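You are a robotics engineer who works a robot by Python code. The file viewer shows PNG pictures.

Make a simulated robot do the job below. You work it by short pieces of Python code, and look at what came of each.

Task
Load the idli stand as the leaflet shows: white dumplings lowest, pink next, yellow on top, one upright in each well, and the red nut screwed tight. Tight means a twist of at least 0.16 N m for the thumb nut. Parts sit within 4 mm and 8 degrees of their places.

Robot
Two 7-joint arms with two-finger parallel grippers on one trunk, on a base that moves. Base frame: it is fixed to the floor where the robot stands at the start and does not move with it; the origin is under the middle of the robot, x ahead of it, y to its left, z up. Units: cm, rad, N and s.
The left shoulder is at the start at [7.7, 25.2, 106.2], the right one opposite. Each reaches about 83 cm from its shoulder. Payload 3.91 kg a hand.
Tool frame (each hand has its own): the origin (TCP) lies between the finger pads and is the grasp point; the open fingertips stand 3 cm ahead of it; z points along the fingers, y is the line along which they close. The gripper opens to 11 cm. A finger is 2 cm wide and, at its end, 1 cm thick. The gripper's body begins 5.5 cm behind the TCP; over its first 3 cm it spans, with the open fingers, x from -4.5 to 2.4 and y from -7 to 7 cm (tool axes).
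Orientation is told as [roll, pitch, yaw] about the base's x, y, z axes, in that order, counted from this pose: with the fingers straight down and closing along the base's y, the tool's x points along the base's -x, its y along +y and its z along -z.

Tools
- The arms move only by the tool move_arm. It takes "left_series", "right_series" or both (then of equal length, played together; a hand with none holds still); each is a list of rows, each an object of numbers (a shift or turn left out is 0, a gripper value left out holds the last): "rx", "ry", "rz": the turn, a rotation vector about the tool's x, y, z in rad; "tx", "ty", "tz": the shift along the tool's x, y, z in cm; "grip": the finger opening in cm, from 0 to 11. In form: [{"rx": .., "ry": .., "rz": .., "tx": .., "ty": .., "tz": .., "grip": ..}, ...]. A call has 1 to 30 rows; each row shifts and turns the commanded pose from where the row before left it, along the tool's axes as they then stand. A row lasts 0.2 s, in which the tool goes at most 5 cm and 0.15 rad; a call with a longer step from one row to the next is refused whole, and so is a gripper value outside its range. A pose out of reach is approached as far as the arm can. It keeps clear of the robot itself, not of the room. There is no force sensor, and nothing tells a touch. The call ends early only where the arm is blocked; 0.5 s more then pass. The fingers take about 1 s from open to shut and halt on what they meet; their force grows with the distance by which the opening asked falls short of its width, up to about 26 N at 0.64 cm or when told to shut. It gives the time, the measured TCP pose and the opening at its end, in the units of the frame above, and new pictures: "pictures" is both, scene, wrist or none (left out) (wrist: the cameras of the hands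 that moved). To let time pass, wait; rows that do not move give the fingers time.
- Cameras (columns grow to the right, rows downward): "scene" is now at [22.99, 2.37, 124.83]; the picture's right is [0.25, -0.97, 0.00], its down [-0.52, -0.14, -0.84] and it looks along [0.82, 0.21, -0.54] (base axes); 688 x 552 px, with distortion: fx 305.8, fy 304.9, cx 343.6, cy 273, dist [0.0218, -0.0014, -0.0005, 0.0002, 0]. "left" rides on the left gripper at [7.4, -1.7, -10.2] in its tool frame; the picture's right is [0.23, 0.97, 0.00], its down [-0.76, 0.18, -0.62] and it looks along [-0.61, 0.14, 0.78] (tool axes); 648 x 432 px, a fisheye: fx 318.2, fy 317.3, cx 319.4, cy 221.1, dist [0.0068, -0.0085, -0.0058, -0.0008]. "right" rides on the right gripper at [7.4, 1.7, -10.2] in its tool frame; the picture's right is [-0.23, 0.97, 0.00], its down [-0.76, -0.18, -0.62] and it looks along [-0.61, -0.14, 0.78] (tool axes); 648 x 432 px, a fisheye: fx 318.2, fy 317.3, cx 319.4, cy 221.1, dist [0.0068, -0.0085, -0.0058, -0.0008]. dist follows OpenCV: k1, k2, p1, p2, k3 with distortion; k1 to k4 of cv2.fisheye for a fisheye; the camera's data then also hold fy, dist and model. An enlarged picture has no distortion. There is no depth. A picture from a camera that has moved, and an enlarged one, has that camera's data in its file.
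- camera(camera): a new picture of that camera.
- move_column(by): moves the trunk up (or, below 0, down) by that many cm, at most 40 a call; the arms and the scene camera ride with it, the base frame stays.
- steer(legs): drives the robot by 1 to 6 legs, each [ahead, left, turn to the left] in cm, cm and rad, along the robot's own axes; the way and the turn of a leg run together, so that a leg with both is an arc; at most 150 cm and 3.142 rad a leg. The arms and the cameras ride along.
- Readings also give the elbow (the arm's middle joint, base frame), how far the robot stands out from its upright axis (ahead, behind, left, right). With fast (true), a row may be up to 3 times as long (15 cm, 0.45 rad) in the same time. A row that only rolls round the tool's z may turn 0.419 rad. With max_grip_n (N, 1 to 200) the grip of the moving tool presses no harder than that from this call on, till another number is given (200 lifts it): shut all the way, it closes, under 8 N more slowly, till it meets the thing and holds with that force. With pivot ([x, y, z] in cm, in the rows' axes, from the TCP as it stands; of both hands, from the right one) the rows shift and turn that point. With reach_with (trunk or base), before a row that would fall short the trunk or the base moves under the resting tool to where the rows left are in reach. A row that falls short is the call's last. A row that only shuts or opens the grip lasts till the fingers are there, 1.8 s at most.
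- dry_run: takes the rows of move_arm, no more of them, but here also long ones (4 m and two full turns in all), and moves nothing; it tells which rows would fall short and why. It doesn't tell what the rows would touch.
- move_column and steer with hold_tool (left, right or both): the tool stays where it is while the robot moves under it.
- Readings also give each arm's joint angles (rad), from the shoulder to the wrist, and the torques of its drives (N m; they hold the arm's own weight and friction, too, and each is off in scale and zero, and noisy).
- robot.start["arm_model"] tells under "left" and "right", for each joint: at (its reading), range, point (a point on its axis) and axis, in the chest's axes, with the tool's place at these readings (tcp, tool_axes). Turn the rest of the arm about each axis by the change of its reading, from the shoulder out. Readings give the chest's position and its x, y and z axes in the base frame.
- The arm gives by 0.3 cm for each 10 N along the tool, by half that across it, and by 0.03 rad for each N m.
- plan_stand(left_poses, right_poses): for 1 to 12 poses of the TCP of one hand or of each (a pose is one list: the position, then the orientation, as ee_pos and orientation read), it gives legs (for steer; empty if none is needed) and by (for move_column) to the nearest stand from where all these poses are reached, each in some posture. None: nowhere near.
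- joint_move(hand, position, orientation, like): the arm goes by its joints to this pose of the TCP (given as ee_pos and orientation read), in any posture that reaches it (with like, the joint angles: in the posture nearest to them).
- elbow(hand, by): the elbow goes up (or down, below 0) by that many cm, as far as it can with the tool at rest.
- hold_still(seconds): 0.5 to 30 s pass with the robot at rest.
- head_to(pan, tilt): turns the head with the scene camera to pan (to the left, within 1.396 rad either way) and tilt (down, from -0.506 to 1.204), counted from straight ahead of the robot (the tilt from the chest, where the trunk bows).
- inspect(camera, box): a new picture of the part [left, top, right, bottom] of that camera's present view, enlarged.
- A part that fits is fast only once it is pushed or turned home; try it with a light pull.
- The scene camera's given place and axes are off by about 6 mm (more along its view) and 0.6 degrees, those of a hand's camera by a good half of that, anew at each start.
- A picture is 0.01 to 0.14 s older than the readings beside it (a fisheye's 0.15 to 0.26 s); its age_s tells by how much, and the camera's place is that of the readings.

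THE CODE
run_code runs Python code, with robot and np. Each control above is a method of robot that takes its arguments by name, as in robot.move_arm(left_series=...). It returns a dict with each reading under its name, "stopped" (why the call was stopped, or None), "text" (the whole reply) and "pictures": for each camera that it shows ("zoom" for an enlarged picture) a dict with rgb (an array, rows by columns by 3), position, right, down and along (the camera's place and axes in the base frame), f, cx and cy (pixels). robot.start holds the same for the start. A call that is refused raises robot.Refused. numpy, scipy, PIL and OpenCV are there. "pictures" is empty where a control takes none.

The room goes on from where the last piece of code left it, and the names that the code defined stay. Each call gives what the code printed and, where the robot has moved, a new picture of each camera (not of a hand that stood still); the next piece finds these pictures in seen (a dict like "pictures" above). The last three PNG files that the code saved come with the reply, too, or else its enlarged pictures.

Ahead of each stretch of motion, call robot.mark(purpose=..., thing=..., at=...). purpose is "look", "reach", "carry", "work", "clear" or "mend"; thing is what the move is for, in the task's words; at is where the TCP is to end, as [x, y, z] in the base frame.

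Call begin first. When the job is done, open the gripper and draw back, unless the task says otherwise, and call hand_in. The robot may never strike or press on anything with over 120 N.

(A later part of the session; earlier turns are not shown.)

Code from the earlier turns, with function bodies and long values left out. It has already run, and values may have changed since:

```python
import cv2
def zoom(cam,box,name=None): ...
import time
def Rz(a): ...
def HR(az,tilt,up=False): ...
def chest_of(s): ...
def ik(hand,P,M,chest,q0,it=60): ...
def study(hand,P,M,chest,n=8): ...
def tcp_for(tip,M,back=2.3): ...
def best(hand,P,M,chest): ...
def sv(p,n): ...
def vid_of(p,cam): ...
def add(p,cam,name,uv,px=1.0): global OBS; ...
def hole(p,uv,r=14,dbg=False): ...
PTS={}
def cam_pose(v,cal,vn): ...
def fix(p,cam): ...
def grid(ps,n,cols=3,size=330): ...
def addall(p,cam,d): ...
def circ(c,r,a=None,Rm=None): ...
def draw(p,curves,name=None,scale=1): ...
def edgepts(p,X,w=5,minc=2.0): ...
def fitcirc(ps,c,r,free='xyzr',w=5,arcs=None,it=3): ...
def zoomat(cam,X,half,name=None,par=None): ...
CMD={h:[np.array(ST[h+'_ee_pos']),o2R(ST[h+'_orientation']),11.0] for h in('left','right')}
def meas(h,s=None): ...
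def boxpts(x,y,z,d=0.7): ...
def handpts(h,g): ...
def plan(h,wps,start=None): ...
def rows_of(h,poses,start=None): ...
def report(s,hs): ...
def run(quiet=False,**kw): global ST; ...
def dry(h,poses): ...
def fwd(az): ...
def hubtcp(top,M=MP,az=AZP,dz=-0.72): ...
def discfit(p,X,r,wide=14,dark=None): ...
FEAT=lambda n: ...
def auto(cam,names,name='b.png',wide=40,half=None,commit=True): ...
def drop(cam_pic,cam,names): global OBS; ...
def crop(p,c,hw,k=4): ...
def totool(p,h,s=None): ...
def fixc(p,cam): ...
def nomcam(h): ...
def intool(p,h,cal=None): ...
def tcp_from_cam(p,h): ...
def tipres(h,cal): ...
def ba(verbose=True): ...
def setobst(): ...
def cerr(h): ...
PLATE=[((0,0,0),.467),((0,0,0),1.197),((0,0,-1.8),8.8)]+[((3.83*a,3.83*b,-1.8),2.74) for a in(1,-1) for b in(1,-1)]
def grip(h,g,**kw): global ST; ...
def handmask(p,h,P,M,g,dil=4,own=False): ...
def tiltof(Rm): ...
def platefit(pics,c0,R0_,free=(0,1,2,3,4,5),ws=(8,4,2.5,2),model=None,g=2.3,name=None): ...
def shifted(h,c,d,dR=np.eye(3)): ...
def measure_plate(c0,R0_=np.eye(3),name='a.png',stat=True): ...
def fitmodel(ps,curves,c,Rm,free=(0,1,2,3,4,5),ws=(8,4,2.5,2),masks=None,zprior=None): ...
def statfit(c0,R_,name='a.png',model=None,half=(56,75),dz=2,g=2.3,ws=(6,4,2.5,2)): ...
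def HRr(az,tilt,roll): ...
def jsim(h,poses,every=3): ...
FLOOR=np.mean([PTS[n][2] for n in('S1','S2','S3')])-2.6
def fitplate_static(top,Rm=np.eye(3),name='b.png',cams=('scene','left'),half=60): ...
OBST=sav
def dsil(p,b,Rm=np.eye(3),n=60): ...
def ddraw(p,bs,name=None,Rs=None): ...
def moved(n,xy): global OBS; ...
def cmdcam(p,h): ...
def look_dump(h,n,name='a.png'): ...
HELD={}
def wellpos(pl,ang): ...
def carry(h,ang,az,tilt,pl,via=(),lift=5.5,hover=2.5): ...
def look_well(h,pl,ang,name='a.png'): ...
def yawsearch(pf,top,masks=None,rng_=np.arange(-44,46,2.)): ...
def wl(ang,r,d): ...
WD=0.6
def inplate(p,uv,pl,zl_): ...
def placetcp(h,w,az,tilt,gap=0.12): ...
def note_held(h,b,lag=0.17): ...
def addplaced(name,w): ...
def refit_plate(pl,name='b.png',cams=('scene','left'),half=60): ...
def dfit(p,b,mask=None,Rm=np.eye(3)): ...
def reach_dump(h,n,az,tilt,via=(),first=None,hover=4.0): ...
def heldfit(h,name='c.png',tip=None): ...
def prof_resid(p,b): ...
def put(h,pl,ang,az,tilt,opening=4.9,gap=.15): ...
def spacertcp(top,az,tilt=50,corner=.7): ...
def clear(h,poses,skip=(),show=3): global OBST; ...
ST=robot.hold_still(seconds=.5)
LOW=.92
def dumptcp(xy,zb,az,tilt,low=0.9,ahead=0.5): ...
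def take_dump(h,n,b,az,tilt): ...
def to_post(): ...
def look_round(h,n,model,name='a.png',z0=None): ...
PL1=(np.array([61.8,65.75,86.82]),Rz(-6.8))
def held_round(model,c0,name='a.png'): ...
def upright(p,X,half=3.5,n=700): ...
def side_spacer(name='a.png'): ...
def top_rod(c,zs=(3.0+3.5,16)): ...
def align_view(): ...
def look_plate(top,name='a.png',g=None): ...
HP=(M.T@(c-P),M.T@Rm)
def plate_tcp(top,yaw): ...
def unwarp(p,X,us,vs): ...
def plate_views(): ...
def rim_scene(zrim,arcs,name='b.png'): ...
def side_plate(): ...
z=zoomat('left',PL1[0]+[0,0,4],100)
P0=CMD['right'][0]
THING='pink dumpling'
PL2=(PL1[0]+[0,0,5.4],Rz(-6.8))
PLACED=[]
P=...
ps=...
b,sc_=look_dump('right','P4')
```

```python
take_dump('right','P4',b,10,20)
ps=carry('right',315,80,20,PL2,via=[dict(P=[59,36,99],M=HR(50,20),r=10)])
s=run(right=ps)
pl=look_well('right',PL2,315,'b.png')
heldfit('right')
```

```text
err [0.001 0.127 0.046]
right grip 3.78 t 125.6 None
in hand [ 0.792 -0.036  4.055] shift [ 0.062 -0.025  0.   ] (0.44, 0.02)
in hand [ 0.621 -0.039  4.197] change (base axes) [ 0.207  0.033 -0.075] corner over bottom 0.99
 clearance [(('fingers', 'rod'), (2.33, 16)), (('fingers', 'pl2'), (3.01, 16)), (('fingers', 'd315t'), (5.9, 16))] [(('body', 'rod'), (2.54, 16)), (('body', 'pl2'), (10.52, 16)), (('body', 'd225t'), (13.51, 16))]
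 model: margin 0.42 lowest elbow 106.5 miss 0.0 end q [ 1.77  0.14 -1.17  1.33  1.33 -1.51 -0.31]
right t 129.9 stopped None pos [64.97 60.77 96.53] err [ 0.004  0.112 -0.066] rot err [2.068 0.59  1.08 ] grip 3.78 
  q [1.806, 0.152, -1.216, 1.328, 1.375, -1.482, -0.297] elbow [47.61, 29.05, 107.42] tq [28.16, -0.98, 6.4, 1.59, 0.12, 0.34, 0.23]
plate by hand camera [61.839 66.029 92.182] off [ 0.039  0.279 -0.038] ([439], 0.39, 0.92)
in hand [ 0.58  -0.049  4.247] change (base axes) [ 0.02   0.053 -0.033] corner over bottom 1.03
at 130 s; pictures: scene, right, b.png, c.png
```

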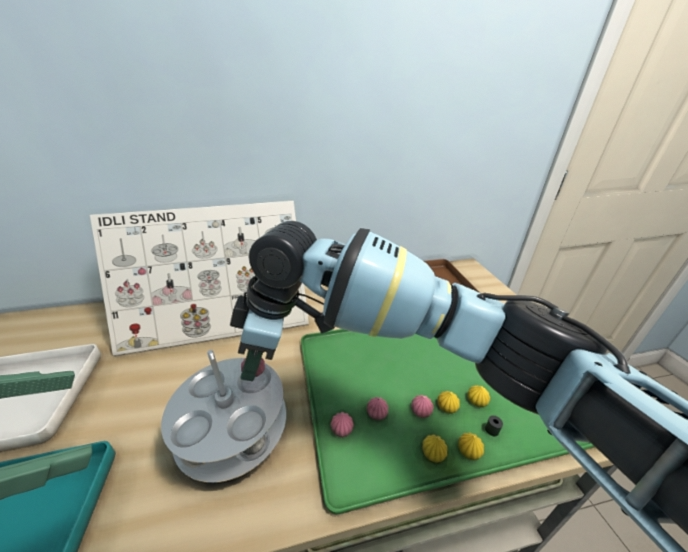

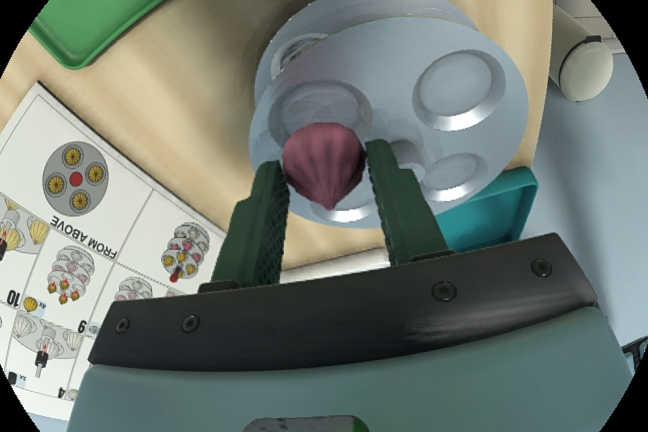

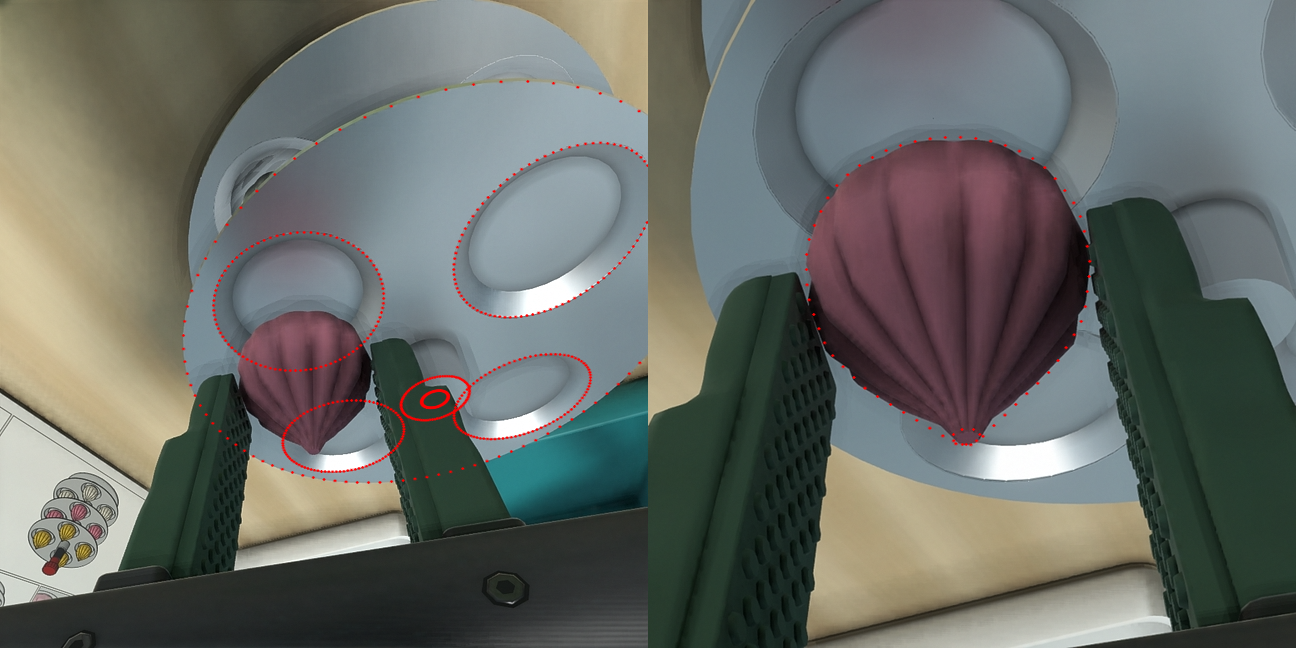

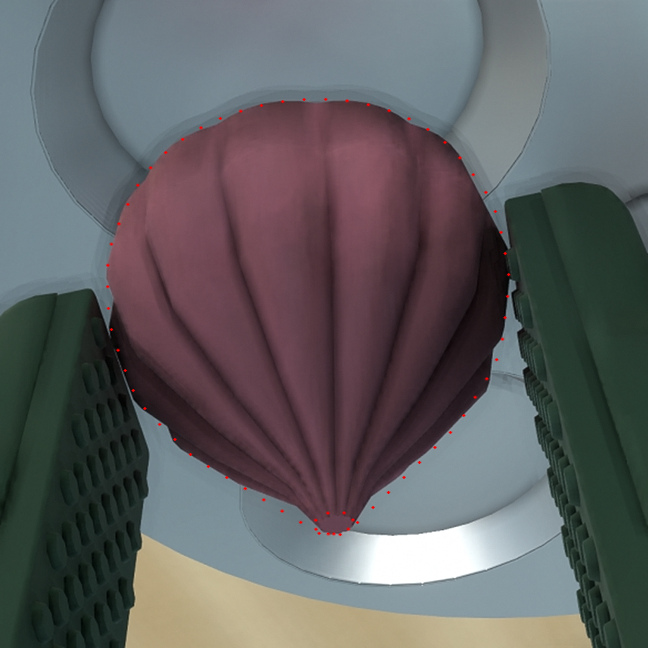

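```python
w=put('right',pl,315,80,20,gap=.1)
```

```text
fingertip over plate 0.53
right grip 4.87 t 131.4 None
plate now [-0.061 -0.172 -0.063] (array([0.3 , 0.15]), np.float64(-6.8)) ([397], 0.25, 0.89)
at 132 s; pictures: scene, right, a.png
```

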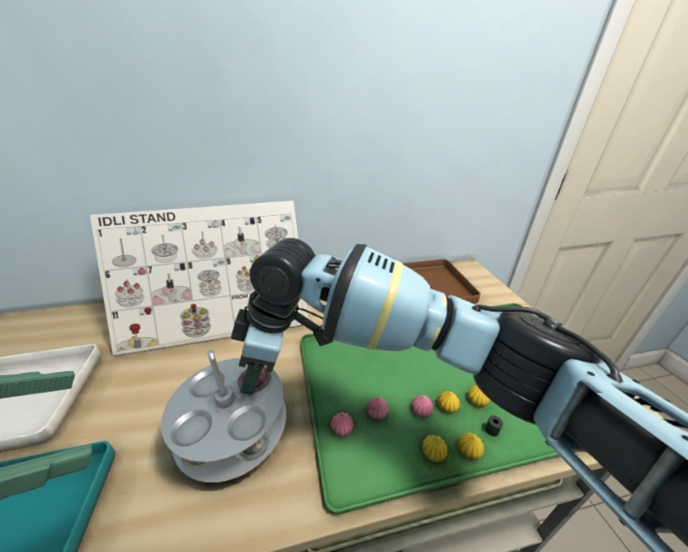

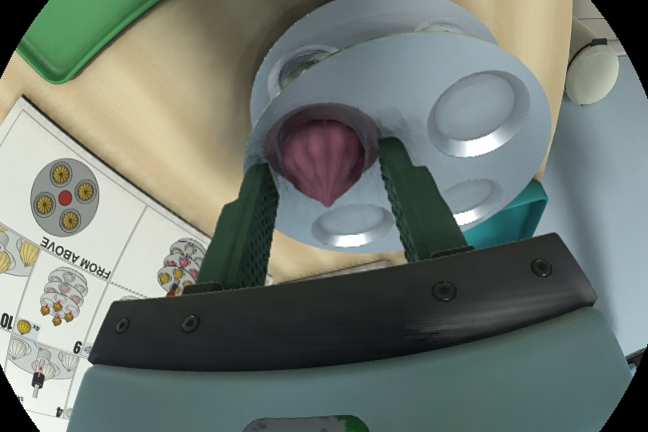

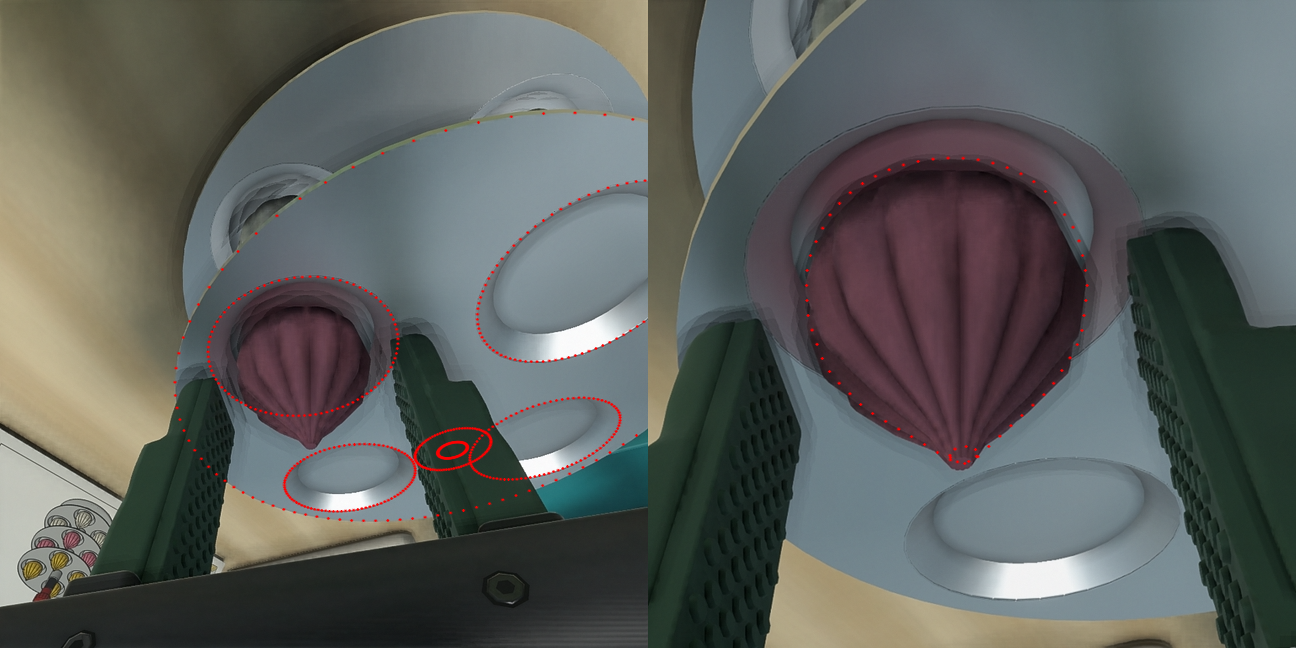

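```python
BIAS={'right':-.12,'left':-.03}
def placetcp(h,w,az,tilt,gap=0.12):
    M=HR(az,tilt);return np.array(w)+[0,0,-WD+gap]+BIAS[h]*fwd(az)-M@HELD[h][0],M
addplaced('p315',wellpos(PL2,315))
ps=reach_dump('right','P3',62,20,via=[dict(P=[62,47,98],M=HR(72,20),r=6)])
s=run(right=ps)
b,sc_=look_dump('right','P3')
PL2b=refit_plate(PL2,cams=('scene','left'),half=90)
```

```text
clearance [(('fingers', 'p315t'), (1.51, 0)), (('fingers', 'p315'), (1.58, 0)), (('fingers', 'rod'), (2.1, 0))] [(('body', 'rod'), (2.43, 0)), (('body', 'p315t'), (8.31, 0)), (('body', 'Y3t'), (8.83, 11))]
 clearance [(('fingers', 'Y1'), (1.51, 0)), (('fingers', 'Y3'), (1.59, 0))] [(('body', 'Y3t'), (4.83, 0)), (('body', 'Y1t'), (5.05, 0))]
 model: margin 0.46 lowest elbow 104.9 miss 0.0 end q [ 1.51  0.97 -1.09  1.93  1.39 -1.36 -0.21]
right t 134.3 stopped None pos [58.51 32.65 90.31] err [-0.021 -0.016 -0.024] rot err [-1.829  5.228  3.256] grip 5.56 
  q [1.517, 0.965, -1.105, 1.922, 1.393, -1.36, -0.223] elbow [33.46, 5.49, 104.9] tq [20.32, 2.42, 6.46, 0.58, 0.13, 0.31, 0.25]
P3 found at [58.64  33.407 82.253] off [-0.166  0.223] score (1.0, -0.01)
plate [61.585 65.674 92.549] (array([ 0.94, -0.67]), np.float64(-6.7)) ([888, 530], 0.38, 0.85)
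at 134 s; pictures: scene, right, a.png, b.png
```

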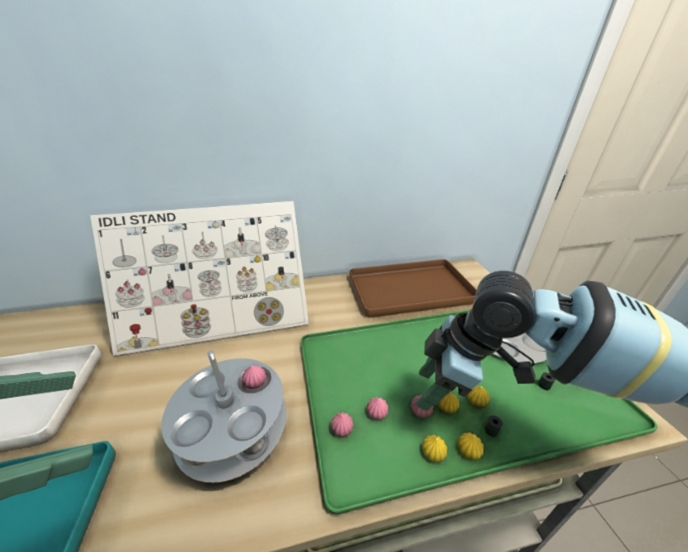

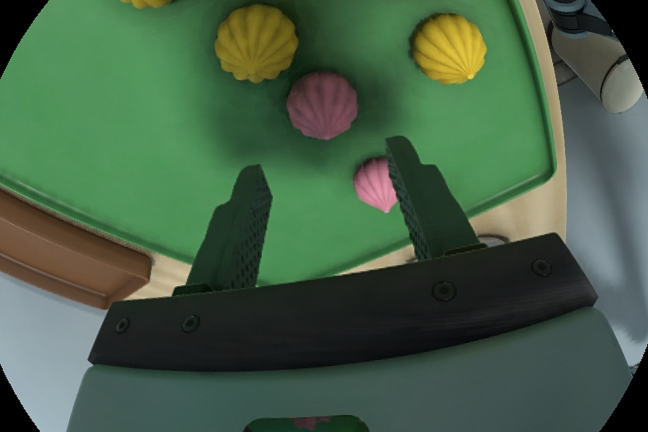

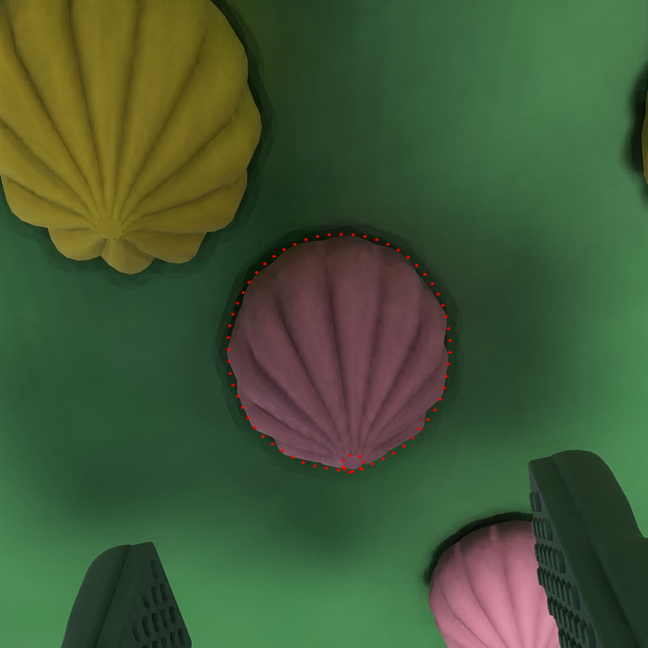

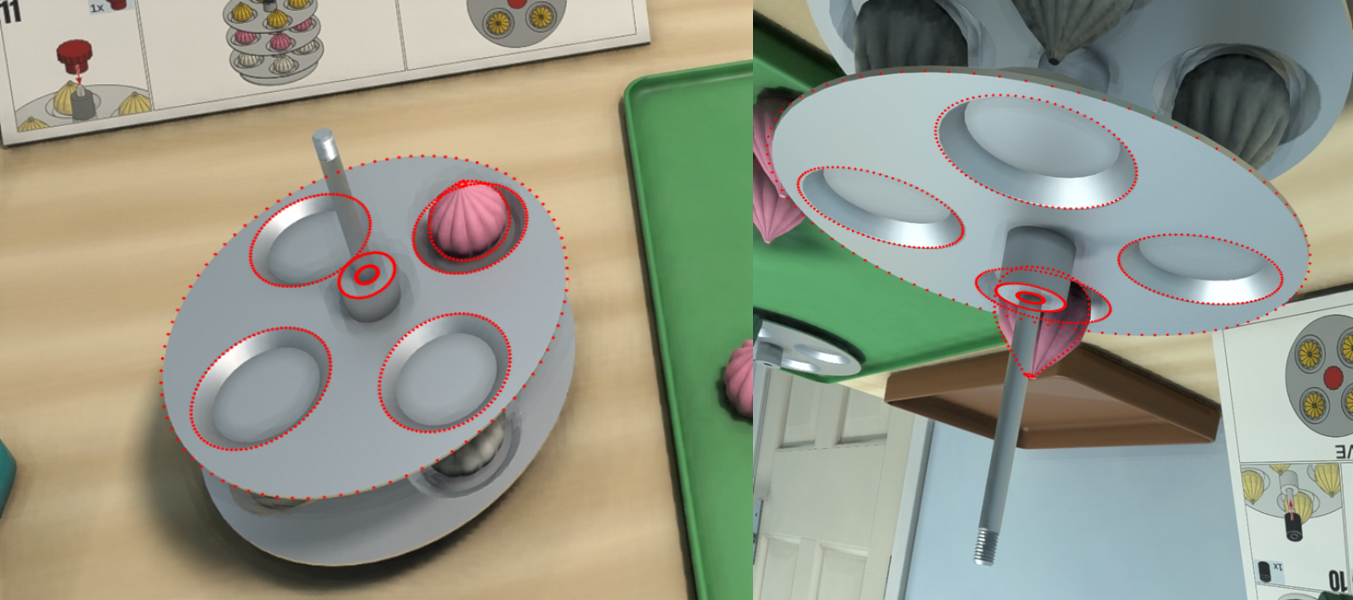

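```python
def look_well(h,pl,ang,name='b.png'):
    time.sleep(.25);P,M,g=CMD[h]
    z=cmdcam(zoom(h,[150,10,510,290] if h=='right' else [120,10,480,290]),h);mk=handmask(z,h,P,M,3.7,own=True)
    bb=P+M@HELD[h][0];Rd=M@HELD[h][1]
    for b_ in [bb]+PLACED: 
        q,n=dsil(z,b_);cv2.fillConvexPoly(mk,(q+8*n).astype(np.int32),1)
    c,Rm,q=fitmodel([z],PLATE,pl[0],pl[1],free=(0,1,2,5),masks=[mk],ws=(12,8))
    c,Rm,q=fitmodel([z],PLATE,c,Rm,masks=[mk],ws=(6,4,2.5,2))
    print('plate by hand camera',c,'off',c-pl[0],tiltof(Rm),q)
    im=draw(z,[circ(cc,r)@Rm.T+c for cc,r in PLATE]);heldfit(h,'c.png');z2=cmdcam(zoom(h,[240,90,420,270]),h)
    sv(np.hstack([im,ddraw(z2,[P+M@HELD[h][0]],Rs=[Rd])]),name);return c,Rm
BIAS={'right':-.07,'left':-.02}
take_dump('right','P3',b,62,20)
ps=carry('right',225,45,20,PL2,via=[dict(P=[57,46,98],r=8)],lift=7)
s=run(right=ps)
pl=look_well('right',PL2,225)
```

```text
err [0.035 0.041 0.046]
right grip 3.77 t 137.0 None
in hand [1.047 0.083 3.962] shift [-0.174 -0.151  0.   ] (0.72, 0.01)
in hand [ 0.654 -0.076  4.784] change (base axes) [ 0.446  0.499 -0.638] corner over bottom 1.56
 clearance [(('fingers', 'pl2'), (3.58, 10)), (('fingers', 'p315'), (4.18, 10)), (('fingers', 'rod'), (4.22, 10))] [(('body', 'rod'), (4.44, 10)), (('body', 'p315t'), (10.66, 10)), (('body', 'pl2'), (11.23, 10))]
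 model: margin 0.35 lowest elbow 104.4 miss 0.0 end q [ 1.77  0.19 -1.26  1.77  1.13 -1.6   0.68]
right t 140.1 stopped None pos [56.82 61.94 97.31] err [0.105 0.26  0.151] rot err [3.937 4.037 3.654] grip 3.77 
  q [1.78, 0.187, -1.272, 1.756, 1.148, -1.583, 0.674] elbow [47.19, 27.45, 107.09] tq [23.26, -0.58, 6.11, 0.2, -0.01, 0.3, 0.29]
plate by hand camera [61.822 65.743 92.149] off [ 0.022 -0.007 -0.071] (array([ 0.2 , -0.31]), np.float64(-6.8)) ([492], 0.24, 0.97)
in hand [ 0.816 -0.053  4.215] change (base axes) [-0.262 -0.229  0.479] corner over bottom 1.08
at 140 s; pictures: scene, right, c.png, b.png
```

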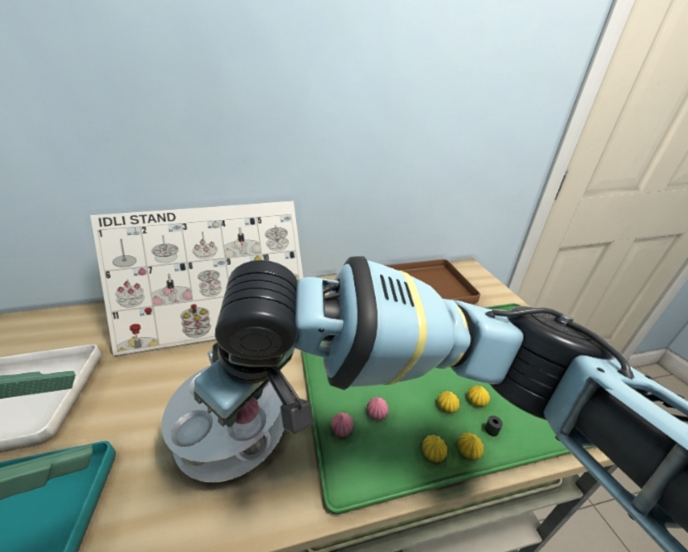

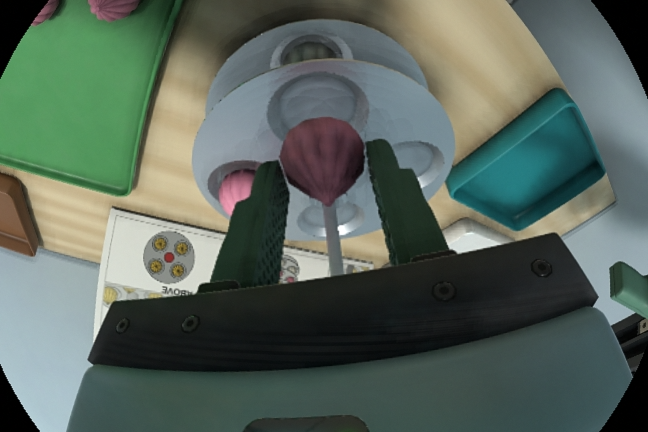

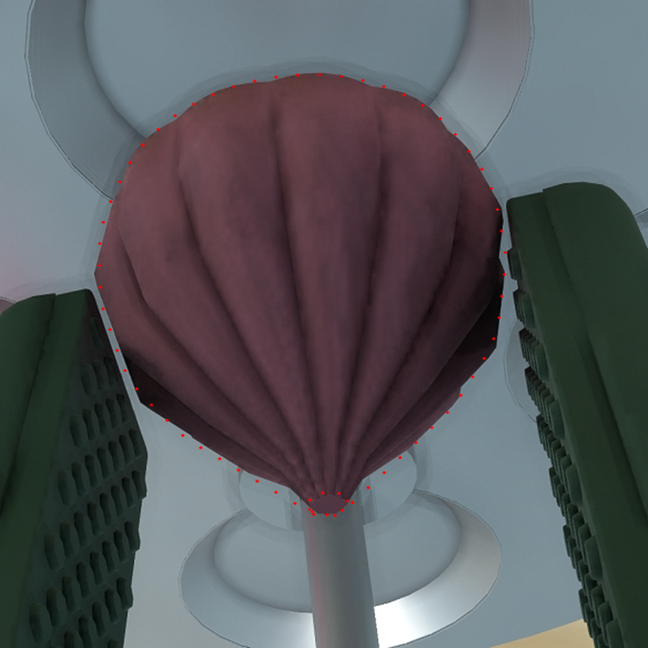

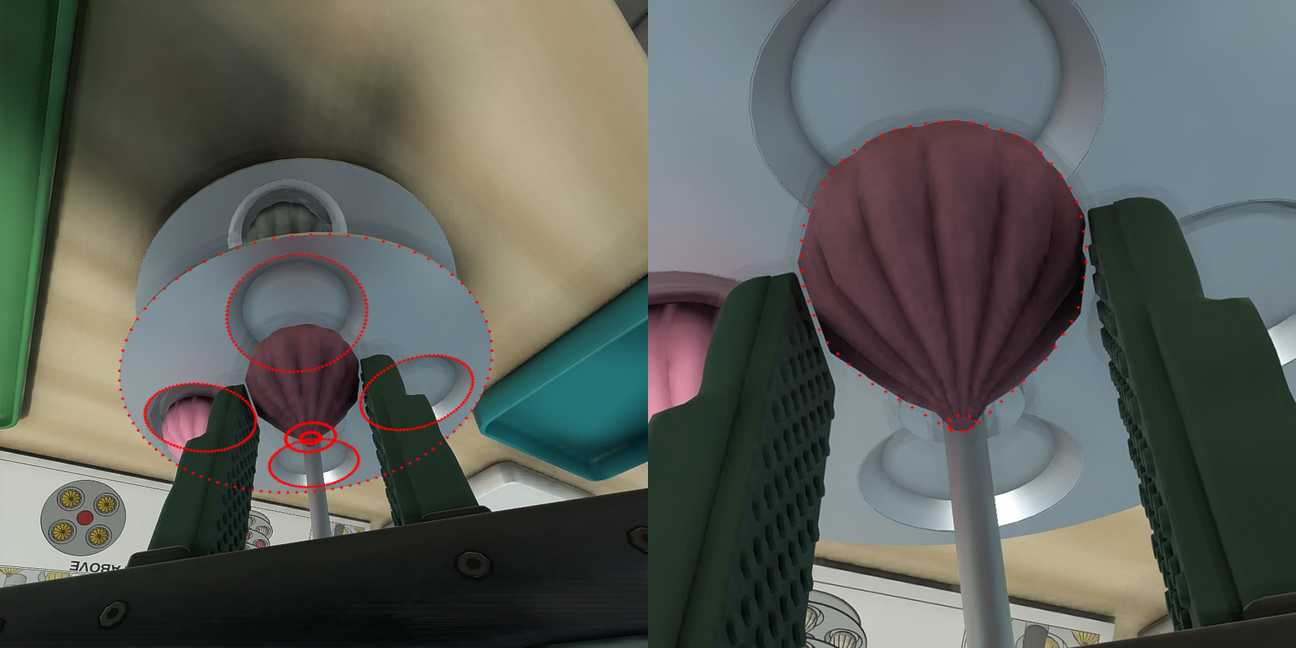

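```python
w=put('right',pl,225,45,20,gap=.1)
```

```text
fingertip over plate 0.58
right grip 4.89 t 141.8 None
plate now [0.065 0.049 0.06 ] (array([-0.36, -1.95]), np.float64(-6.9)) ([512], 0.16, 0.91)
at 142 s; pictures: scene, right, a.png
```

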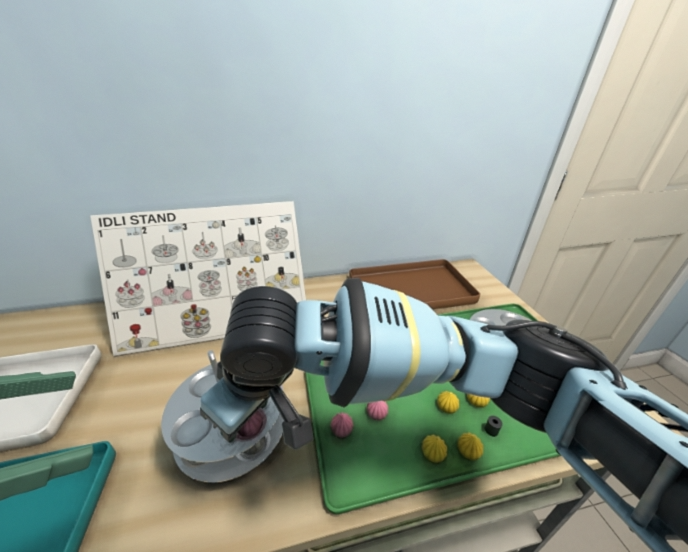

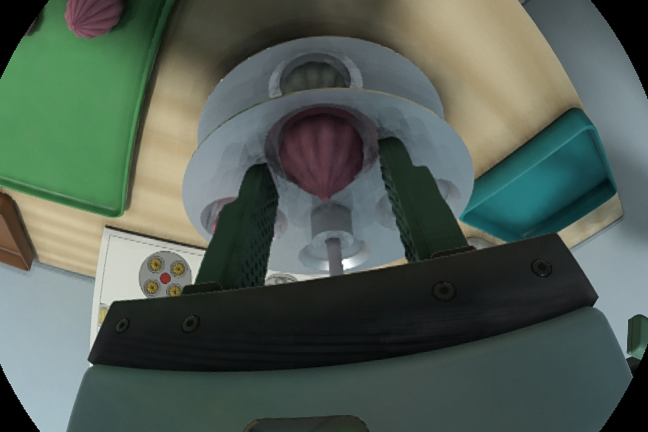

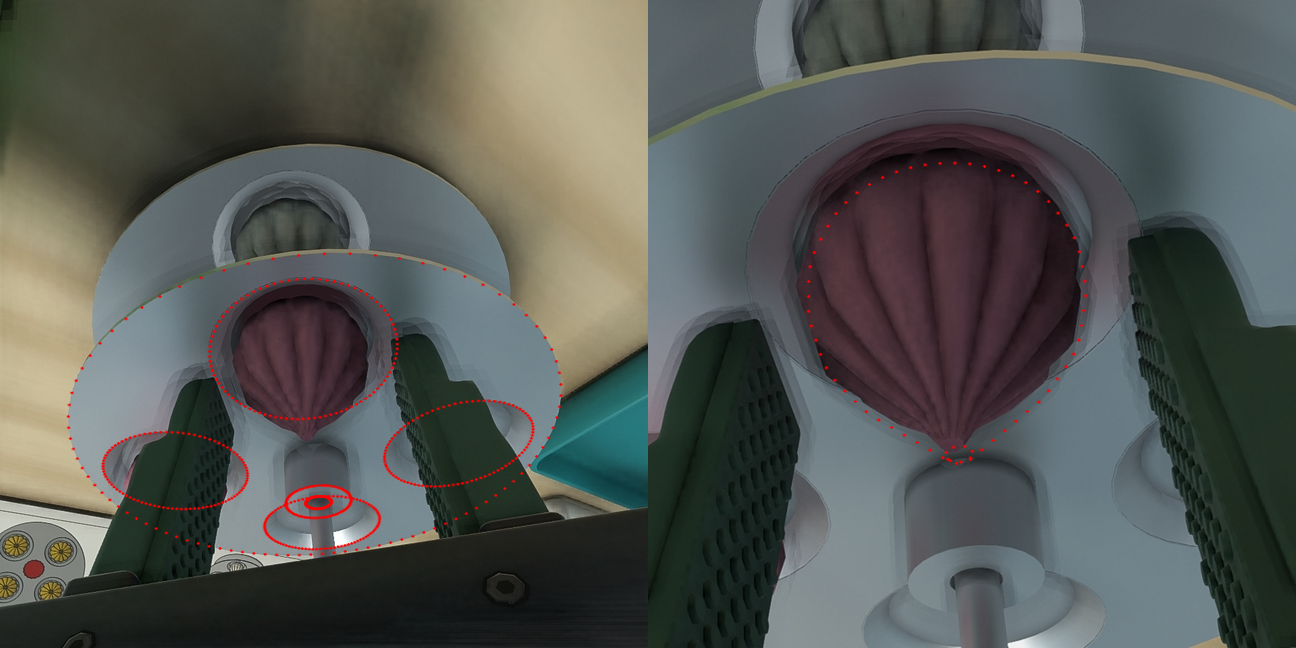

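```python
time.sleep(1.0)
def check_well(h,pl,ang,opening=4.9,name='a.png'):
    P,M,g=CMD[h];z=cmdcam(zoom(h,[150,10,510,290] if h=='right' else [120,10,480,290]),h);z2=cmdcam(zoom(h,[240,80,420,260]),h);mk=handmask(z,h,P,M,opening,own=True)
    for b_ in [wellpos(pl,ang)-[0,0,WD]]+PLACED:
        q,n=dsil(z,b_);cv2.fillConvexPoly(mk,(q+12*n).astype(np.int32),1)
    c,Rm,q=fitmodel([z],PLATE,pl[0],pl[1],masks=[mk],ws=(12,8,4,2.5,2));print('plate now',c-pl[0],tiltof(Rm),q)
    w=wellpos((c,Rm),ang);tip,sc_=discfit(z2,w+Rm@[0,0,3.64-WD],.165,20)
    off=inplate(z2,tip,(c,Rm),-1.8-WD+3.64)[:2]-5.42*fwd(ang)[:2];print('tip off',off,round(sc_,1))
    sv(np.hstack([ddraw(z2,[w-Rm@[0,0,WD]],Rs=[Rm]),ddraw(z2,[w+Rm@np.r_[off,-WD]],Rs=[Rm])]),name);return c,Rm
pl3=check_well('right',pl,225)
```

```text
plate now [0.059 0.042 0.061] (array([-0.38, -1.95]), np.float64(-6.9)) ([524], 0.23, 0.94)
tip off [0.195 0.029] 1.6
at 142 s; pictures: a.png
```

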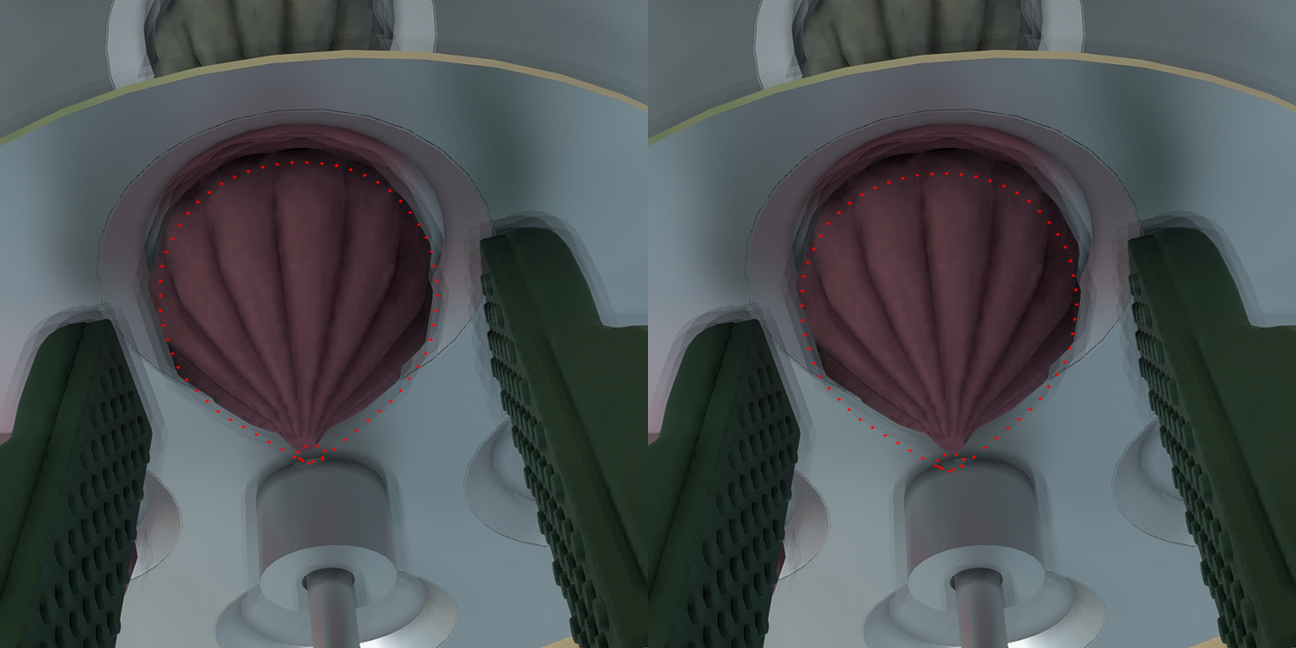

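```python
z2=cmdcam(zoom('right',[240,80,420,260]),'right')
print(inplate(z2,(302,444),pl3,-1.8-WD+3.64)[:2]-5.42*fwd(225)[:2])
zl=fix(zoomat('left',PL2[0]-[0,0,1.5],110),'left');mk=handmask(zl,'right',*CMD['right'],dil=6)
for b_ in [wellpos(PL2,225)-[0,0,WD]]+PLACED:
    q,n=dsil(zl,b_);cv2.fillConvexPoly(mk,(q+12*n).astype(np.int32),1)
c,Rm,q=fitmodel([zl],PLATE,PL2[0]+[-.2,0,.2],pl3[1],masks=[mk],ws=(14,8,4,2.5,2));print(c,tiltof(Rm),q)
z3=fix(zoomat('left',wellpos((c,Rm),225)+[0,0,1.5],54),'left')
im=draw(z3,[circ(cc,r)@Rm.T+c for cc,r in PLATE]);sv(ddraw(dict(z3,rgb=im),[wellpos((c,Rm),225)-Rm@[0,0,WD]],Rs=[Rm])[::-1,::-1].copy(),'a.png')
```

```text
[-0.101 -0.231]
[61.736 65.414 92.307] (array([-0.12, -1.78]), np.float64(-6.7)) ([457], 0.22, 0.96)
at 142 s; pictures: a.png
```

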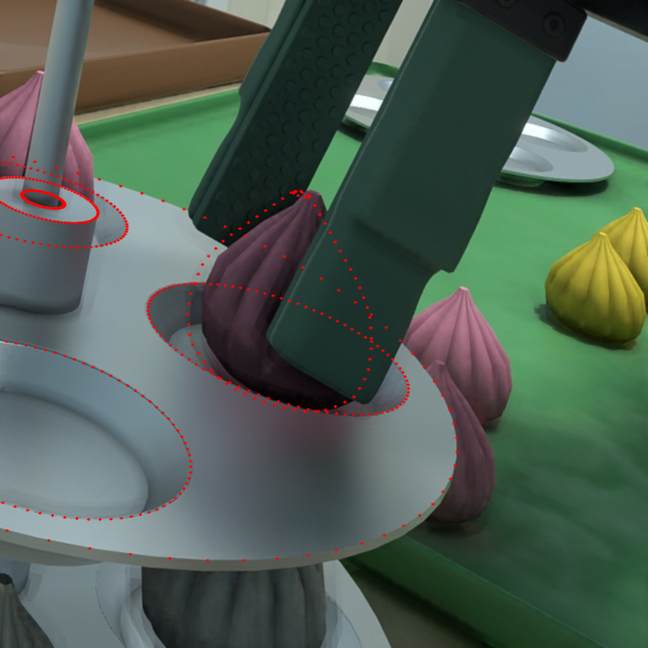

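```python
P,M,g=CMD['right'];robot.mark(purpose='mend',thing='pink dumpling',at=(P+.27*fwd(45)).round(1).tolist())
d0=np.array([0,0,-.22])-.05*np.cross([0,0,1],fwd(45))
run(right=plan('right',[dict(P=P+d0,n=1)]),quiet=True);grip('right',0,max_grip_n=5)
T=P+.27*fwd(45)+.03*np.cross([0,0,1],fwd(45))
run(right=plan('right',[dict(P=P+d0+[0,0,.45],n=1),dict(P=T+[0,0,.23],n=1),dict(P=T,n=1)]),quiet=True)
grip('right',4.9);time.sleep(.6)
pl3=check_well('right',pl3,225)
def side_check(pl,ang,name='b.png'):
    zl=fix(zoomat('left',pl[0]-[0,0,1.5],110),'left');mk=handmask(zl,'right',*CMD['right'],dil=6)
    for b_ in [wellpos(pl,ang)-[0,0,WD]]+PLACED:
        q,n=dsil(zl,b_);cv2.fillConvexPoly(mk,(q+12*n).astype(np.int32),1)
    c,Rm,q=fitmodel([zl],PLATE,pl[0]+[-.1,-.1,.1],pl[1],masks=[mk],ws=(14,8,4,2.5,2));print(c,tiltof(Rm),q)
    z3=fix(zoomat('left',wellpos((c,Rm),ang)+[0,0,1.5],54),'left')
    im=draw(z3,[circ(cc,r)@Rm.T+c for cc,r in PLATE]);sv(ddraw(dict(z3,rgb=im),[wellpos((c,Rm),ang)-Rm@[0,0,WD]],Rs=[Rm])[::-1,::-1].copy(),name)
side_check(pl3,225)
```

```text
right grip 3.76 t 143.5 None
right grip 4.87 t 145.0 None
plate now [ 0.007 -0.017 -0.046] (array([-0.07, -1.96]), np.float64(-7.0)) ([557], 0.21, 0.93)
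tip off [ 0.329 -0.032] 1.5
[61.755 65.419 92.3  ] (array([ 0.11, -1.69]), np.float64(-6.7)) ([458], 0.2, 0.97)
at 145 s; pictures: scene, a.png, b.png
```

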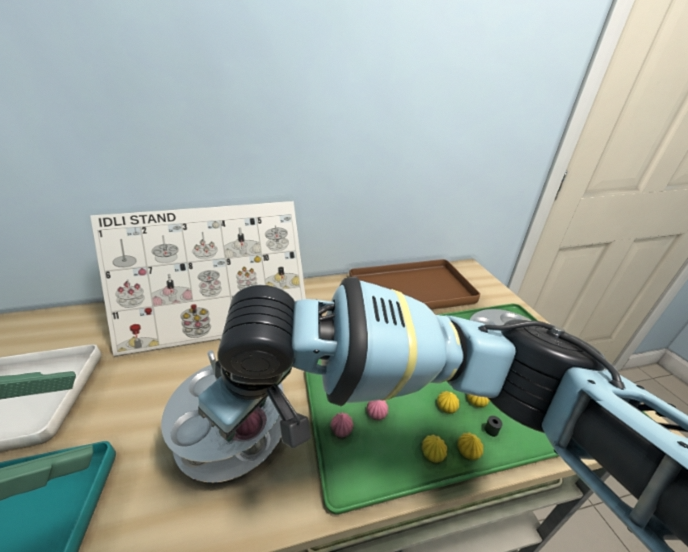

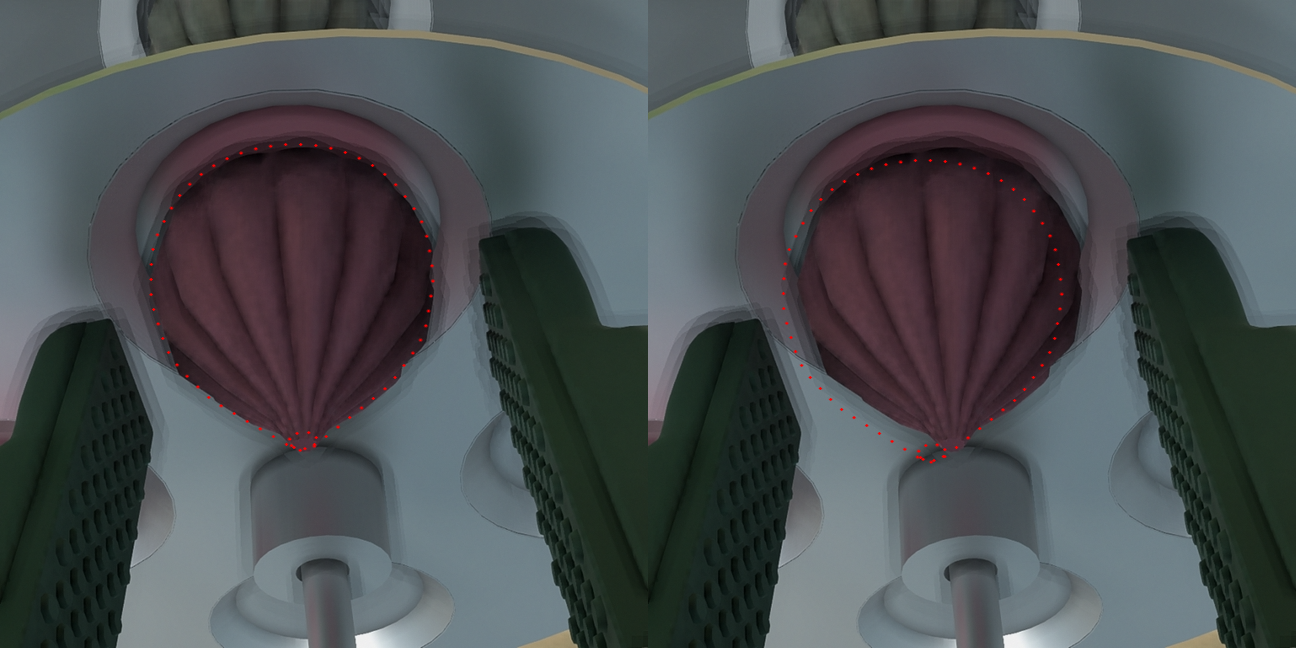

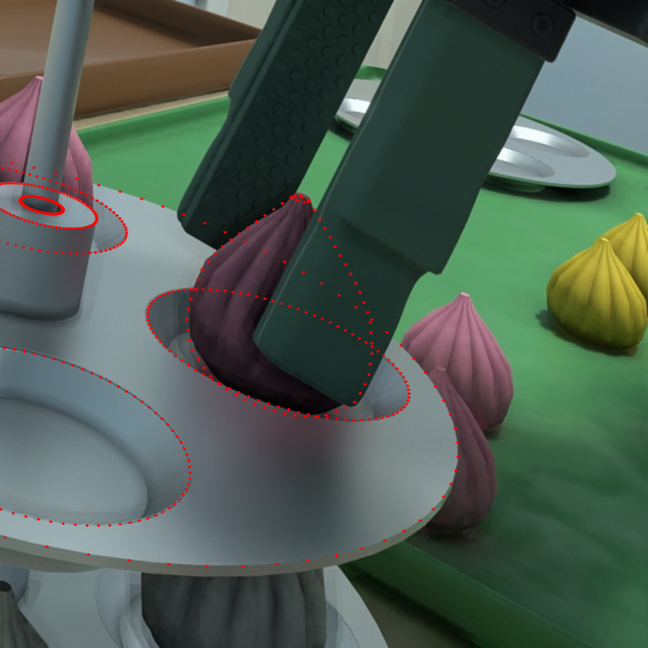

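```python
addplaced('p225',wellpos(PL2,225));BIAS={'right':0,'left':0}
AZS=-8;G,M=spacertcp(PTS['S2'],AZS);P0,M0,g=CMD['right'];clear('right',[(G,M,4.2)],skip=('S2','table'),show=2)
wp=[dict(P=P0+[0,0,5]-M0[:,2]*2,v=2.5,r=3),dict(P=[58,44,100],M=HRr(30,26,-50),r=6),dict(P=[59,24,99],M=HRr(10,38,-120),r=6),dict(P=G+[0,0,7.5],M=M,r=2),dict(P=G+[0,0,5],v=1.5)]
ps=plan('right',wp);ps=[(P,M_,(g if i<4 else 4.2)) for i,(P,M_,_) in enumerate(ps)];clear('right',ps);jsim('right',ps);dry('right',ps+plan('right',[dict(P=G)],start=ps[-1]))
robot.mark(purpose='reach',thing='spacer',at=G.round(1).tolist());s=run(right=ps);time.sleep(.2)
PL2b=refit_plate((PL2[0],pl3[1]),cams=('scene','left'),half=90)
for az in(-45,-30,-15,0):
    for n in('P1','P2'):
        P,M=dumptcp(PTS[n],FLOOR,az,20,low=LOW);print(n,az,end='');clear('left',[(P,M,5.6)],skip=(n,n+'t','table'),show=1)
ps=reach_dump('left','P1',-25,20,first=[],via=[dict(P=[48,66,101],M=HR(-42,38),r=8),dict(P=[50,54,97],M=HR(-30,25),r=5)]);dry('left',ps)
def armclear(h,poses):
    q=np.array(ST[h+'_joint angles'],float);ch=chest_of(ST);out=[]
    for P,M,g in poses:
        q,e,er,pts=ik(h,P,M,ch,q,8);L=np.linspace(pts[3],pts[5],20)
        out.append(np.hypot(np.linalg.norm(L[:,:2]-PTS['RT'][:2],axis=1),np.maximum(L[:,2]-101.5,0)).min())
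    print(' forearm axis to rod',round(min(out),1),'at the end',round(out[-1],1))
armclear('left',ps+plan('left',[dict(P=ps[-1][0]-[0,0,4])],start=ps[-1]))
```

```text
clearance [(('fingers', 'N'), (2.12, 0)), (('fingers', 'H3p'), (3.78, 0))] [(('body', 'rim64'), (3.25, 0)), (('body', 'S1'), (6.32, 0))]
 clearance [(('fingers', 'p225t'), (1.48, 0)), (('fingers', 'p225'), (1.64, 0)), (('fingers', 'pl2'), (2.98, 0))] [(('body', 'rod'), (3.8, 0)), (('body', 'rim64'), (7.7, 21)), (('body', 'p225t'), (8.34, 0))]
 model: margin 0.29 lowest elbow 106.6 miss 0.0 end q [ 1.59  1.61 -1.52  2.1   0.52 -0.67 -1.94]
every row is in reach
right t 149.8 stopped None pos [56.97  7.68 90.51] err [ 0.034 -0.09  -0.136] rot err [0.408 7.681 4.27 ] grip 4.19 
  q [1.503, 1.611, -1.431, 2.101, 0.531, -0.663, -1.95] elbow [15.89, -2.09, 113.78] tq [9.36, 5.15, 5.97, -0.57, -0.26, 0.27, 0.23]
plate [61.668 65.637 92.407] (array([ 0.62, -2.12]), np.float64(-6.8)) ([882, 460], 0.3, 0.92)
P1 -45 clearance [(('fingers', 'rim14'), (1.13, 0))] [(('body', 'pl2'), (0.62, 0))]
P2 -45 clearance [(('fingers', 'P1'), (2.81, 0))] [(('body', 'P1t'), (4.84, 0))]
P1 -30 clearance [(('fingers', 'rim13'), (0.67, 0))] [(('body', 'pl2'), (1.04, 0))]
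P2 -30 clearance [(('fingers', 'P1'), (2.01, 0))] [(('body', 'P1t'), (4.83, 0))]
P1 -15 clearance [(('fingers', 'rim12'), (0.4, 0))] [(('body', 'pl2'), (2.21, 0))]
P2 -15 clearance [(('fingers', 'P1'), (1.34, 0))] [(('body', 'P1t'), (4.86, 0))]
P1 0 clearance [(('fingers', 'rim11'), (0.39, 0))] [(('body', 'pl2'), (2.92, 0))]
P2 0 clearance [(('fingers', 'P1'), (1.1, 0))] [(('body', 'P1t'), (5.3, 0))]
 clearance [(('fingers', 'P1t'), (2.35, 11)), (('fingers', 'P1'), (3.04, 11)), (('fingers', 'P2t'), (3.21, 11))] [(('body', 'pl2'), (4.48, 11)), (('body', 'p225'), (4.74, 11)), (('body', 'p225t'), (5.03, 11))]
 clearance [(('fingers', 'rim13'), (0.61, 0)), (('fingers', 'rim12'), (0.65, 0))] [(('body', 'pl2'), (1.41, 0)), (('body', 'p225'), (2.95, 0))]
 model: margin 0.02 lowest elbow 112.4 miss 0.64 end q [ 1.99  0.08 -1.7   1.62  1.2  -1.29  1.18]
every row is in reach
 forearm axis to rod 12.6 at the end 12.6
at 150 s; pictures: scene, right, b.png
```

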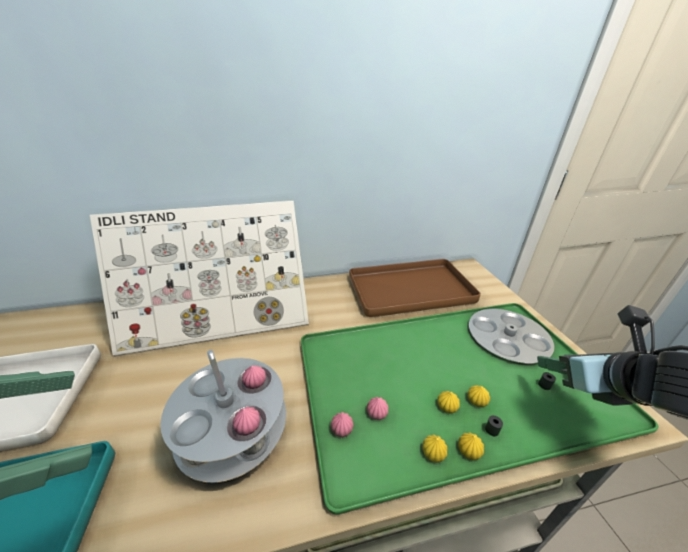

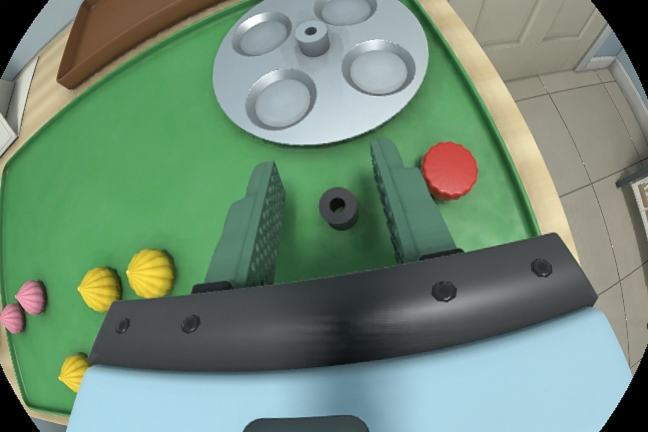

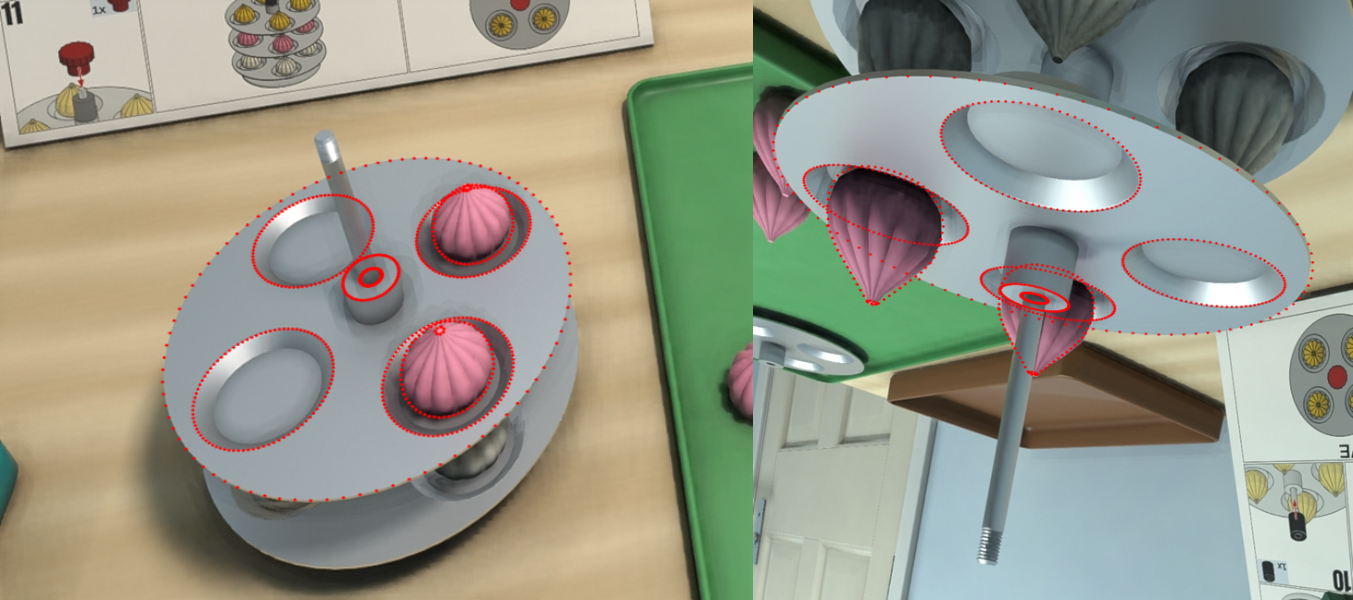

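```python
P0,M0,g=CMD['left'];G,M=dumptcp(PTS['P1'],FLOOR,-20,20,low=LOW)
ps=plan('left',[dict(P=[50,69,102],M=HR(-45,28),r=5),dict(P=[51,55,98],M=HR(-28,20),r=5),dict(P=G+[0,0,6.5],M=M,r=2),dict(P=G+[0,0,4],v=1.5)]);ps=[(P,M_,5.4) for P,M_,g in ps]
clear('left',[(P,M_,11 if i<3 else 5.4) for i,(P,M_,g) in enumerate(ps)]);jsim('left',ps);armclear('left',ps);clear('left',[(G,M,5.4)],skip=('P1','P1t','table'),show=2)
robot.mark(purpose='reach',thing=THING,at=G.round(1).tolist())
s=run(left=ps)
b,sc_=look_dump('left','P1')
```

```text
clearance [(('fingers', 'P1t'), (2.27, 12)), (('fingers', 'P1'), (3.01, 12)), (('fingers', 'P2t'), (3.1, 12))] [(('body', 'pl2'), (4.65, 12)), (('body', 'p225'), (4.91, 12)), (('body', 'p225t'), (5.24, 12))]
 model: margin 0.11 lowest elbow 114.0 miss 0.0 end q [ 2.05  0.06 -1.76  1.62  1.24 -1.27  1.3 ]
 forearm axis to rod 14.8 at the end 14.8
 clearance [(('fingers', 'rim12'), (0.58, 0)), (('fingers', 'rim13'), (0.75, 0))] [(('body', 'pl2'), (1.83, 0)), (('body', 'p225'), (3.54, 0))]
left t 152.9 stopped None pos [57.87 48.38 90.04] err [-0.061  0.168 -0.294] rot err [ 3.701  1.913 -0.912] grip 6.5 
  q [2.065, 0.056, -1.787, 1.614, 1.251, -1.25, 1.306] elbow [48.46, 80.27, 114.48] tq [12.91, 0.41, 4.97, 0.21, -0.56, 0.11, -0.04]
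P1 found at [58.643 47.77  82.253] off [ 0.161 -0.241] score (0.88, 0.03)
at 153 s; pictures: scene, left, a.png
```

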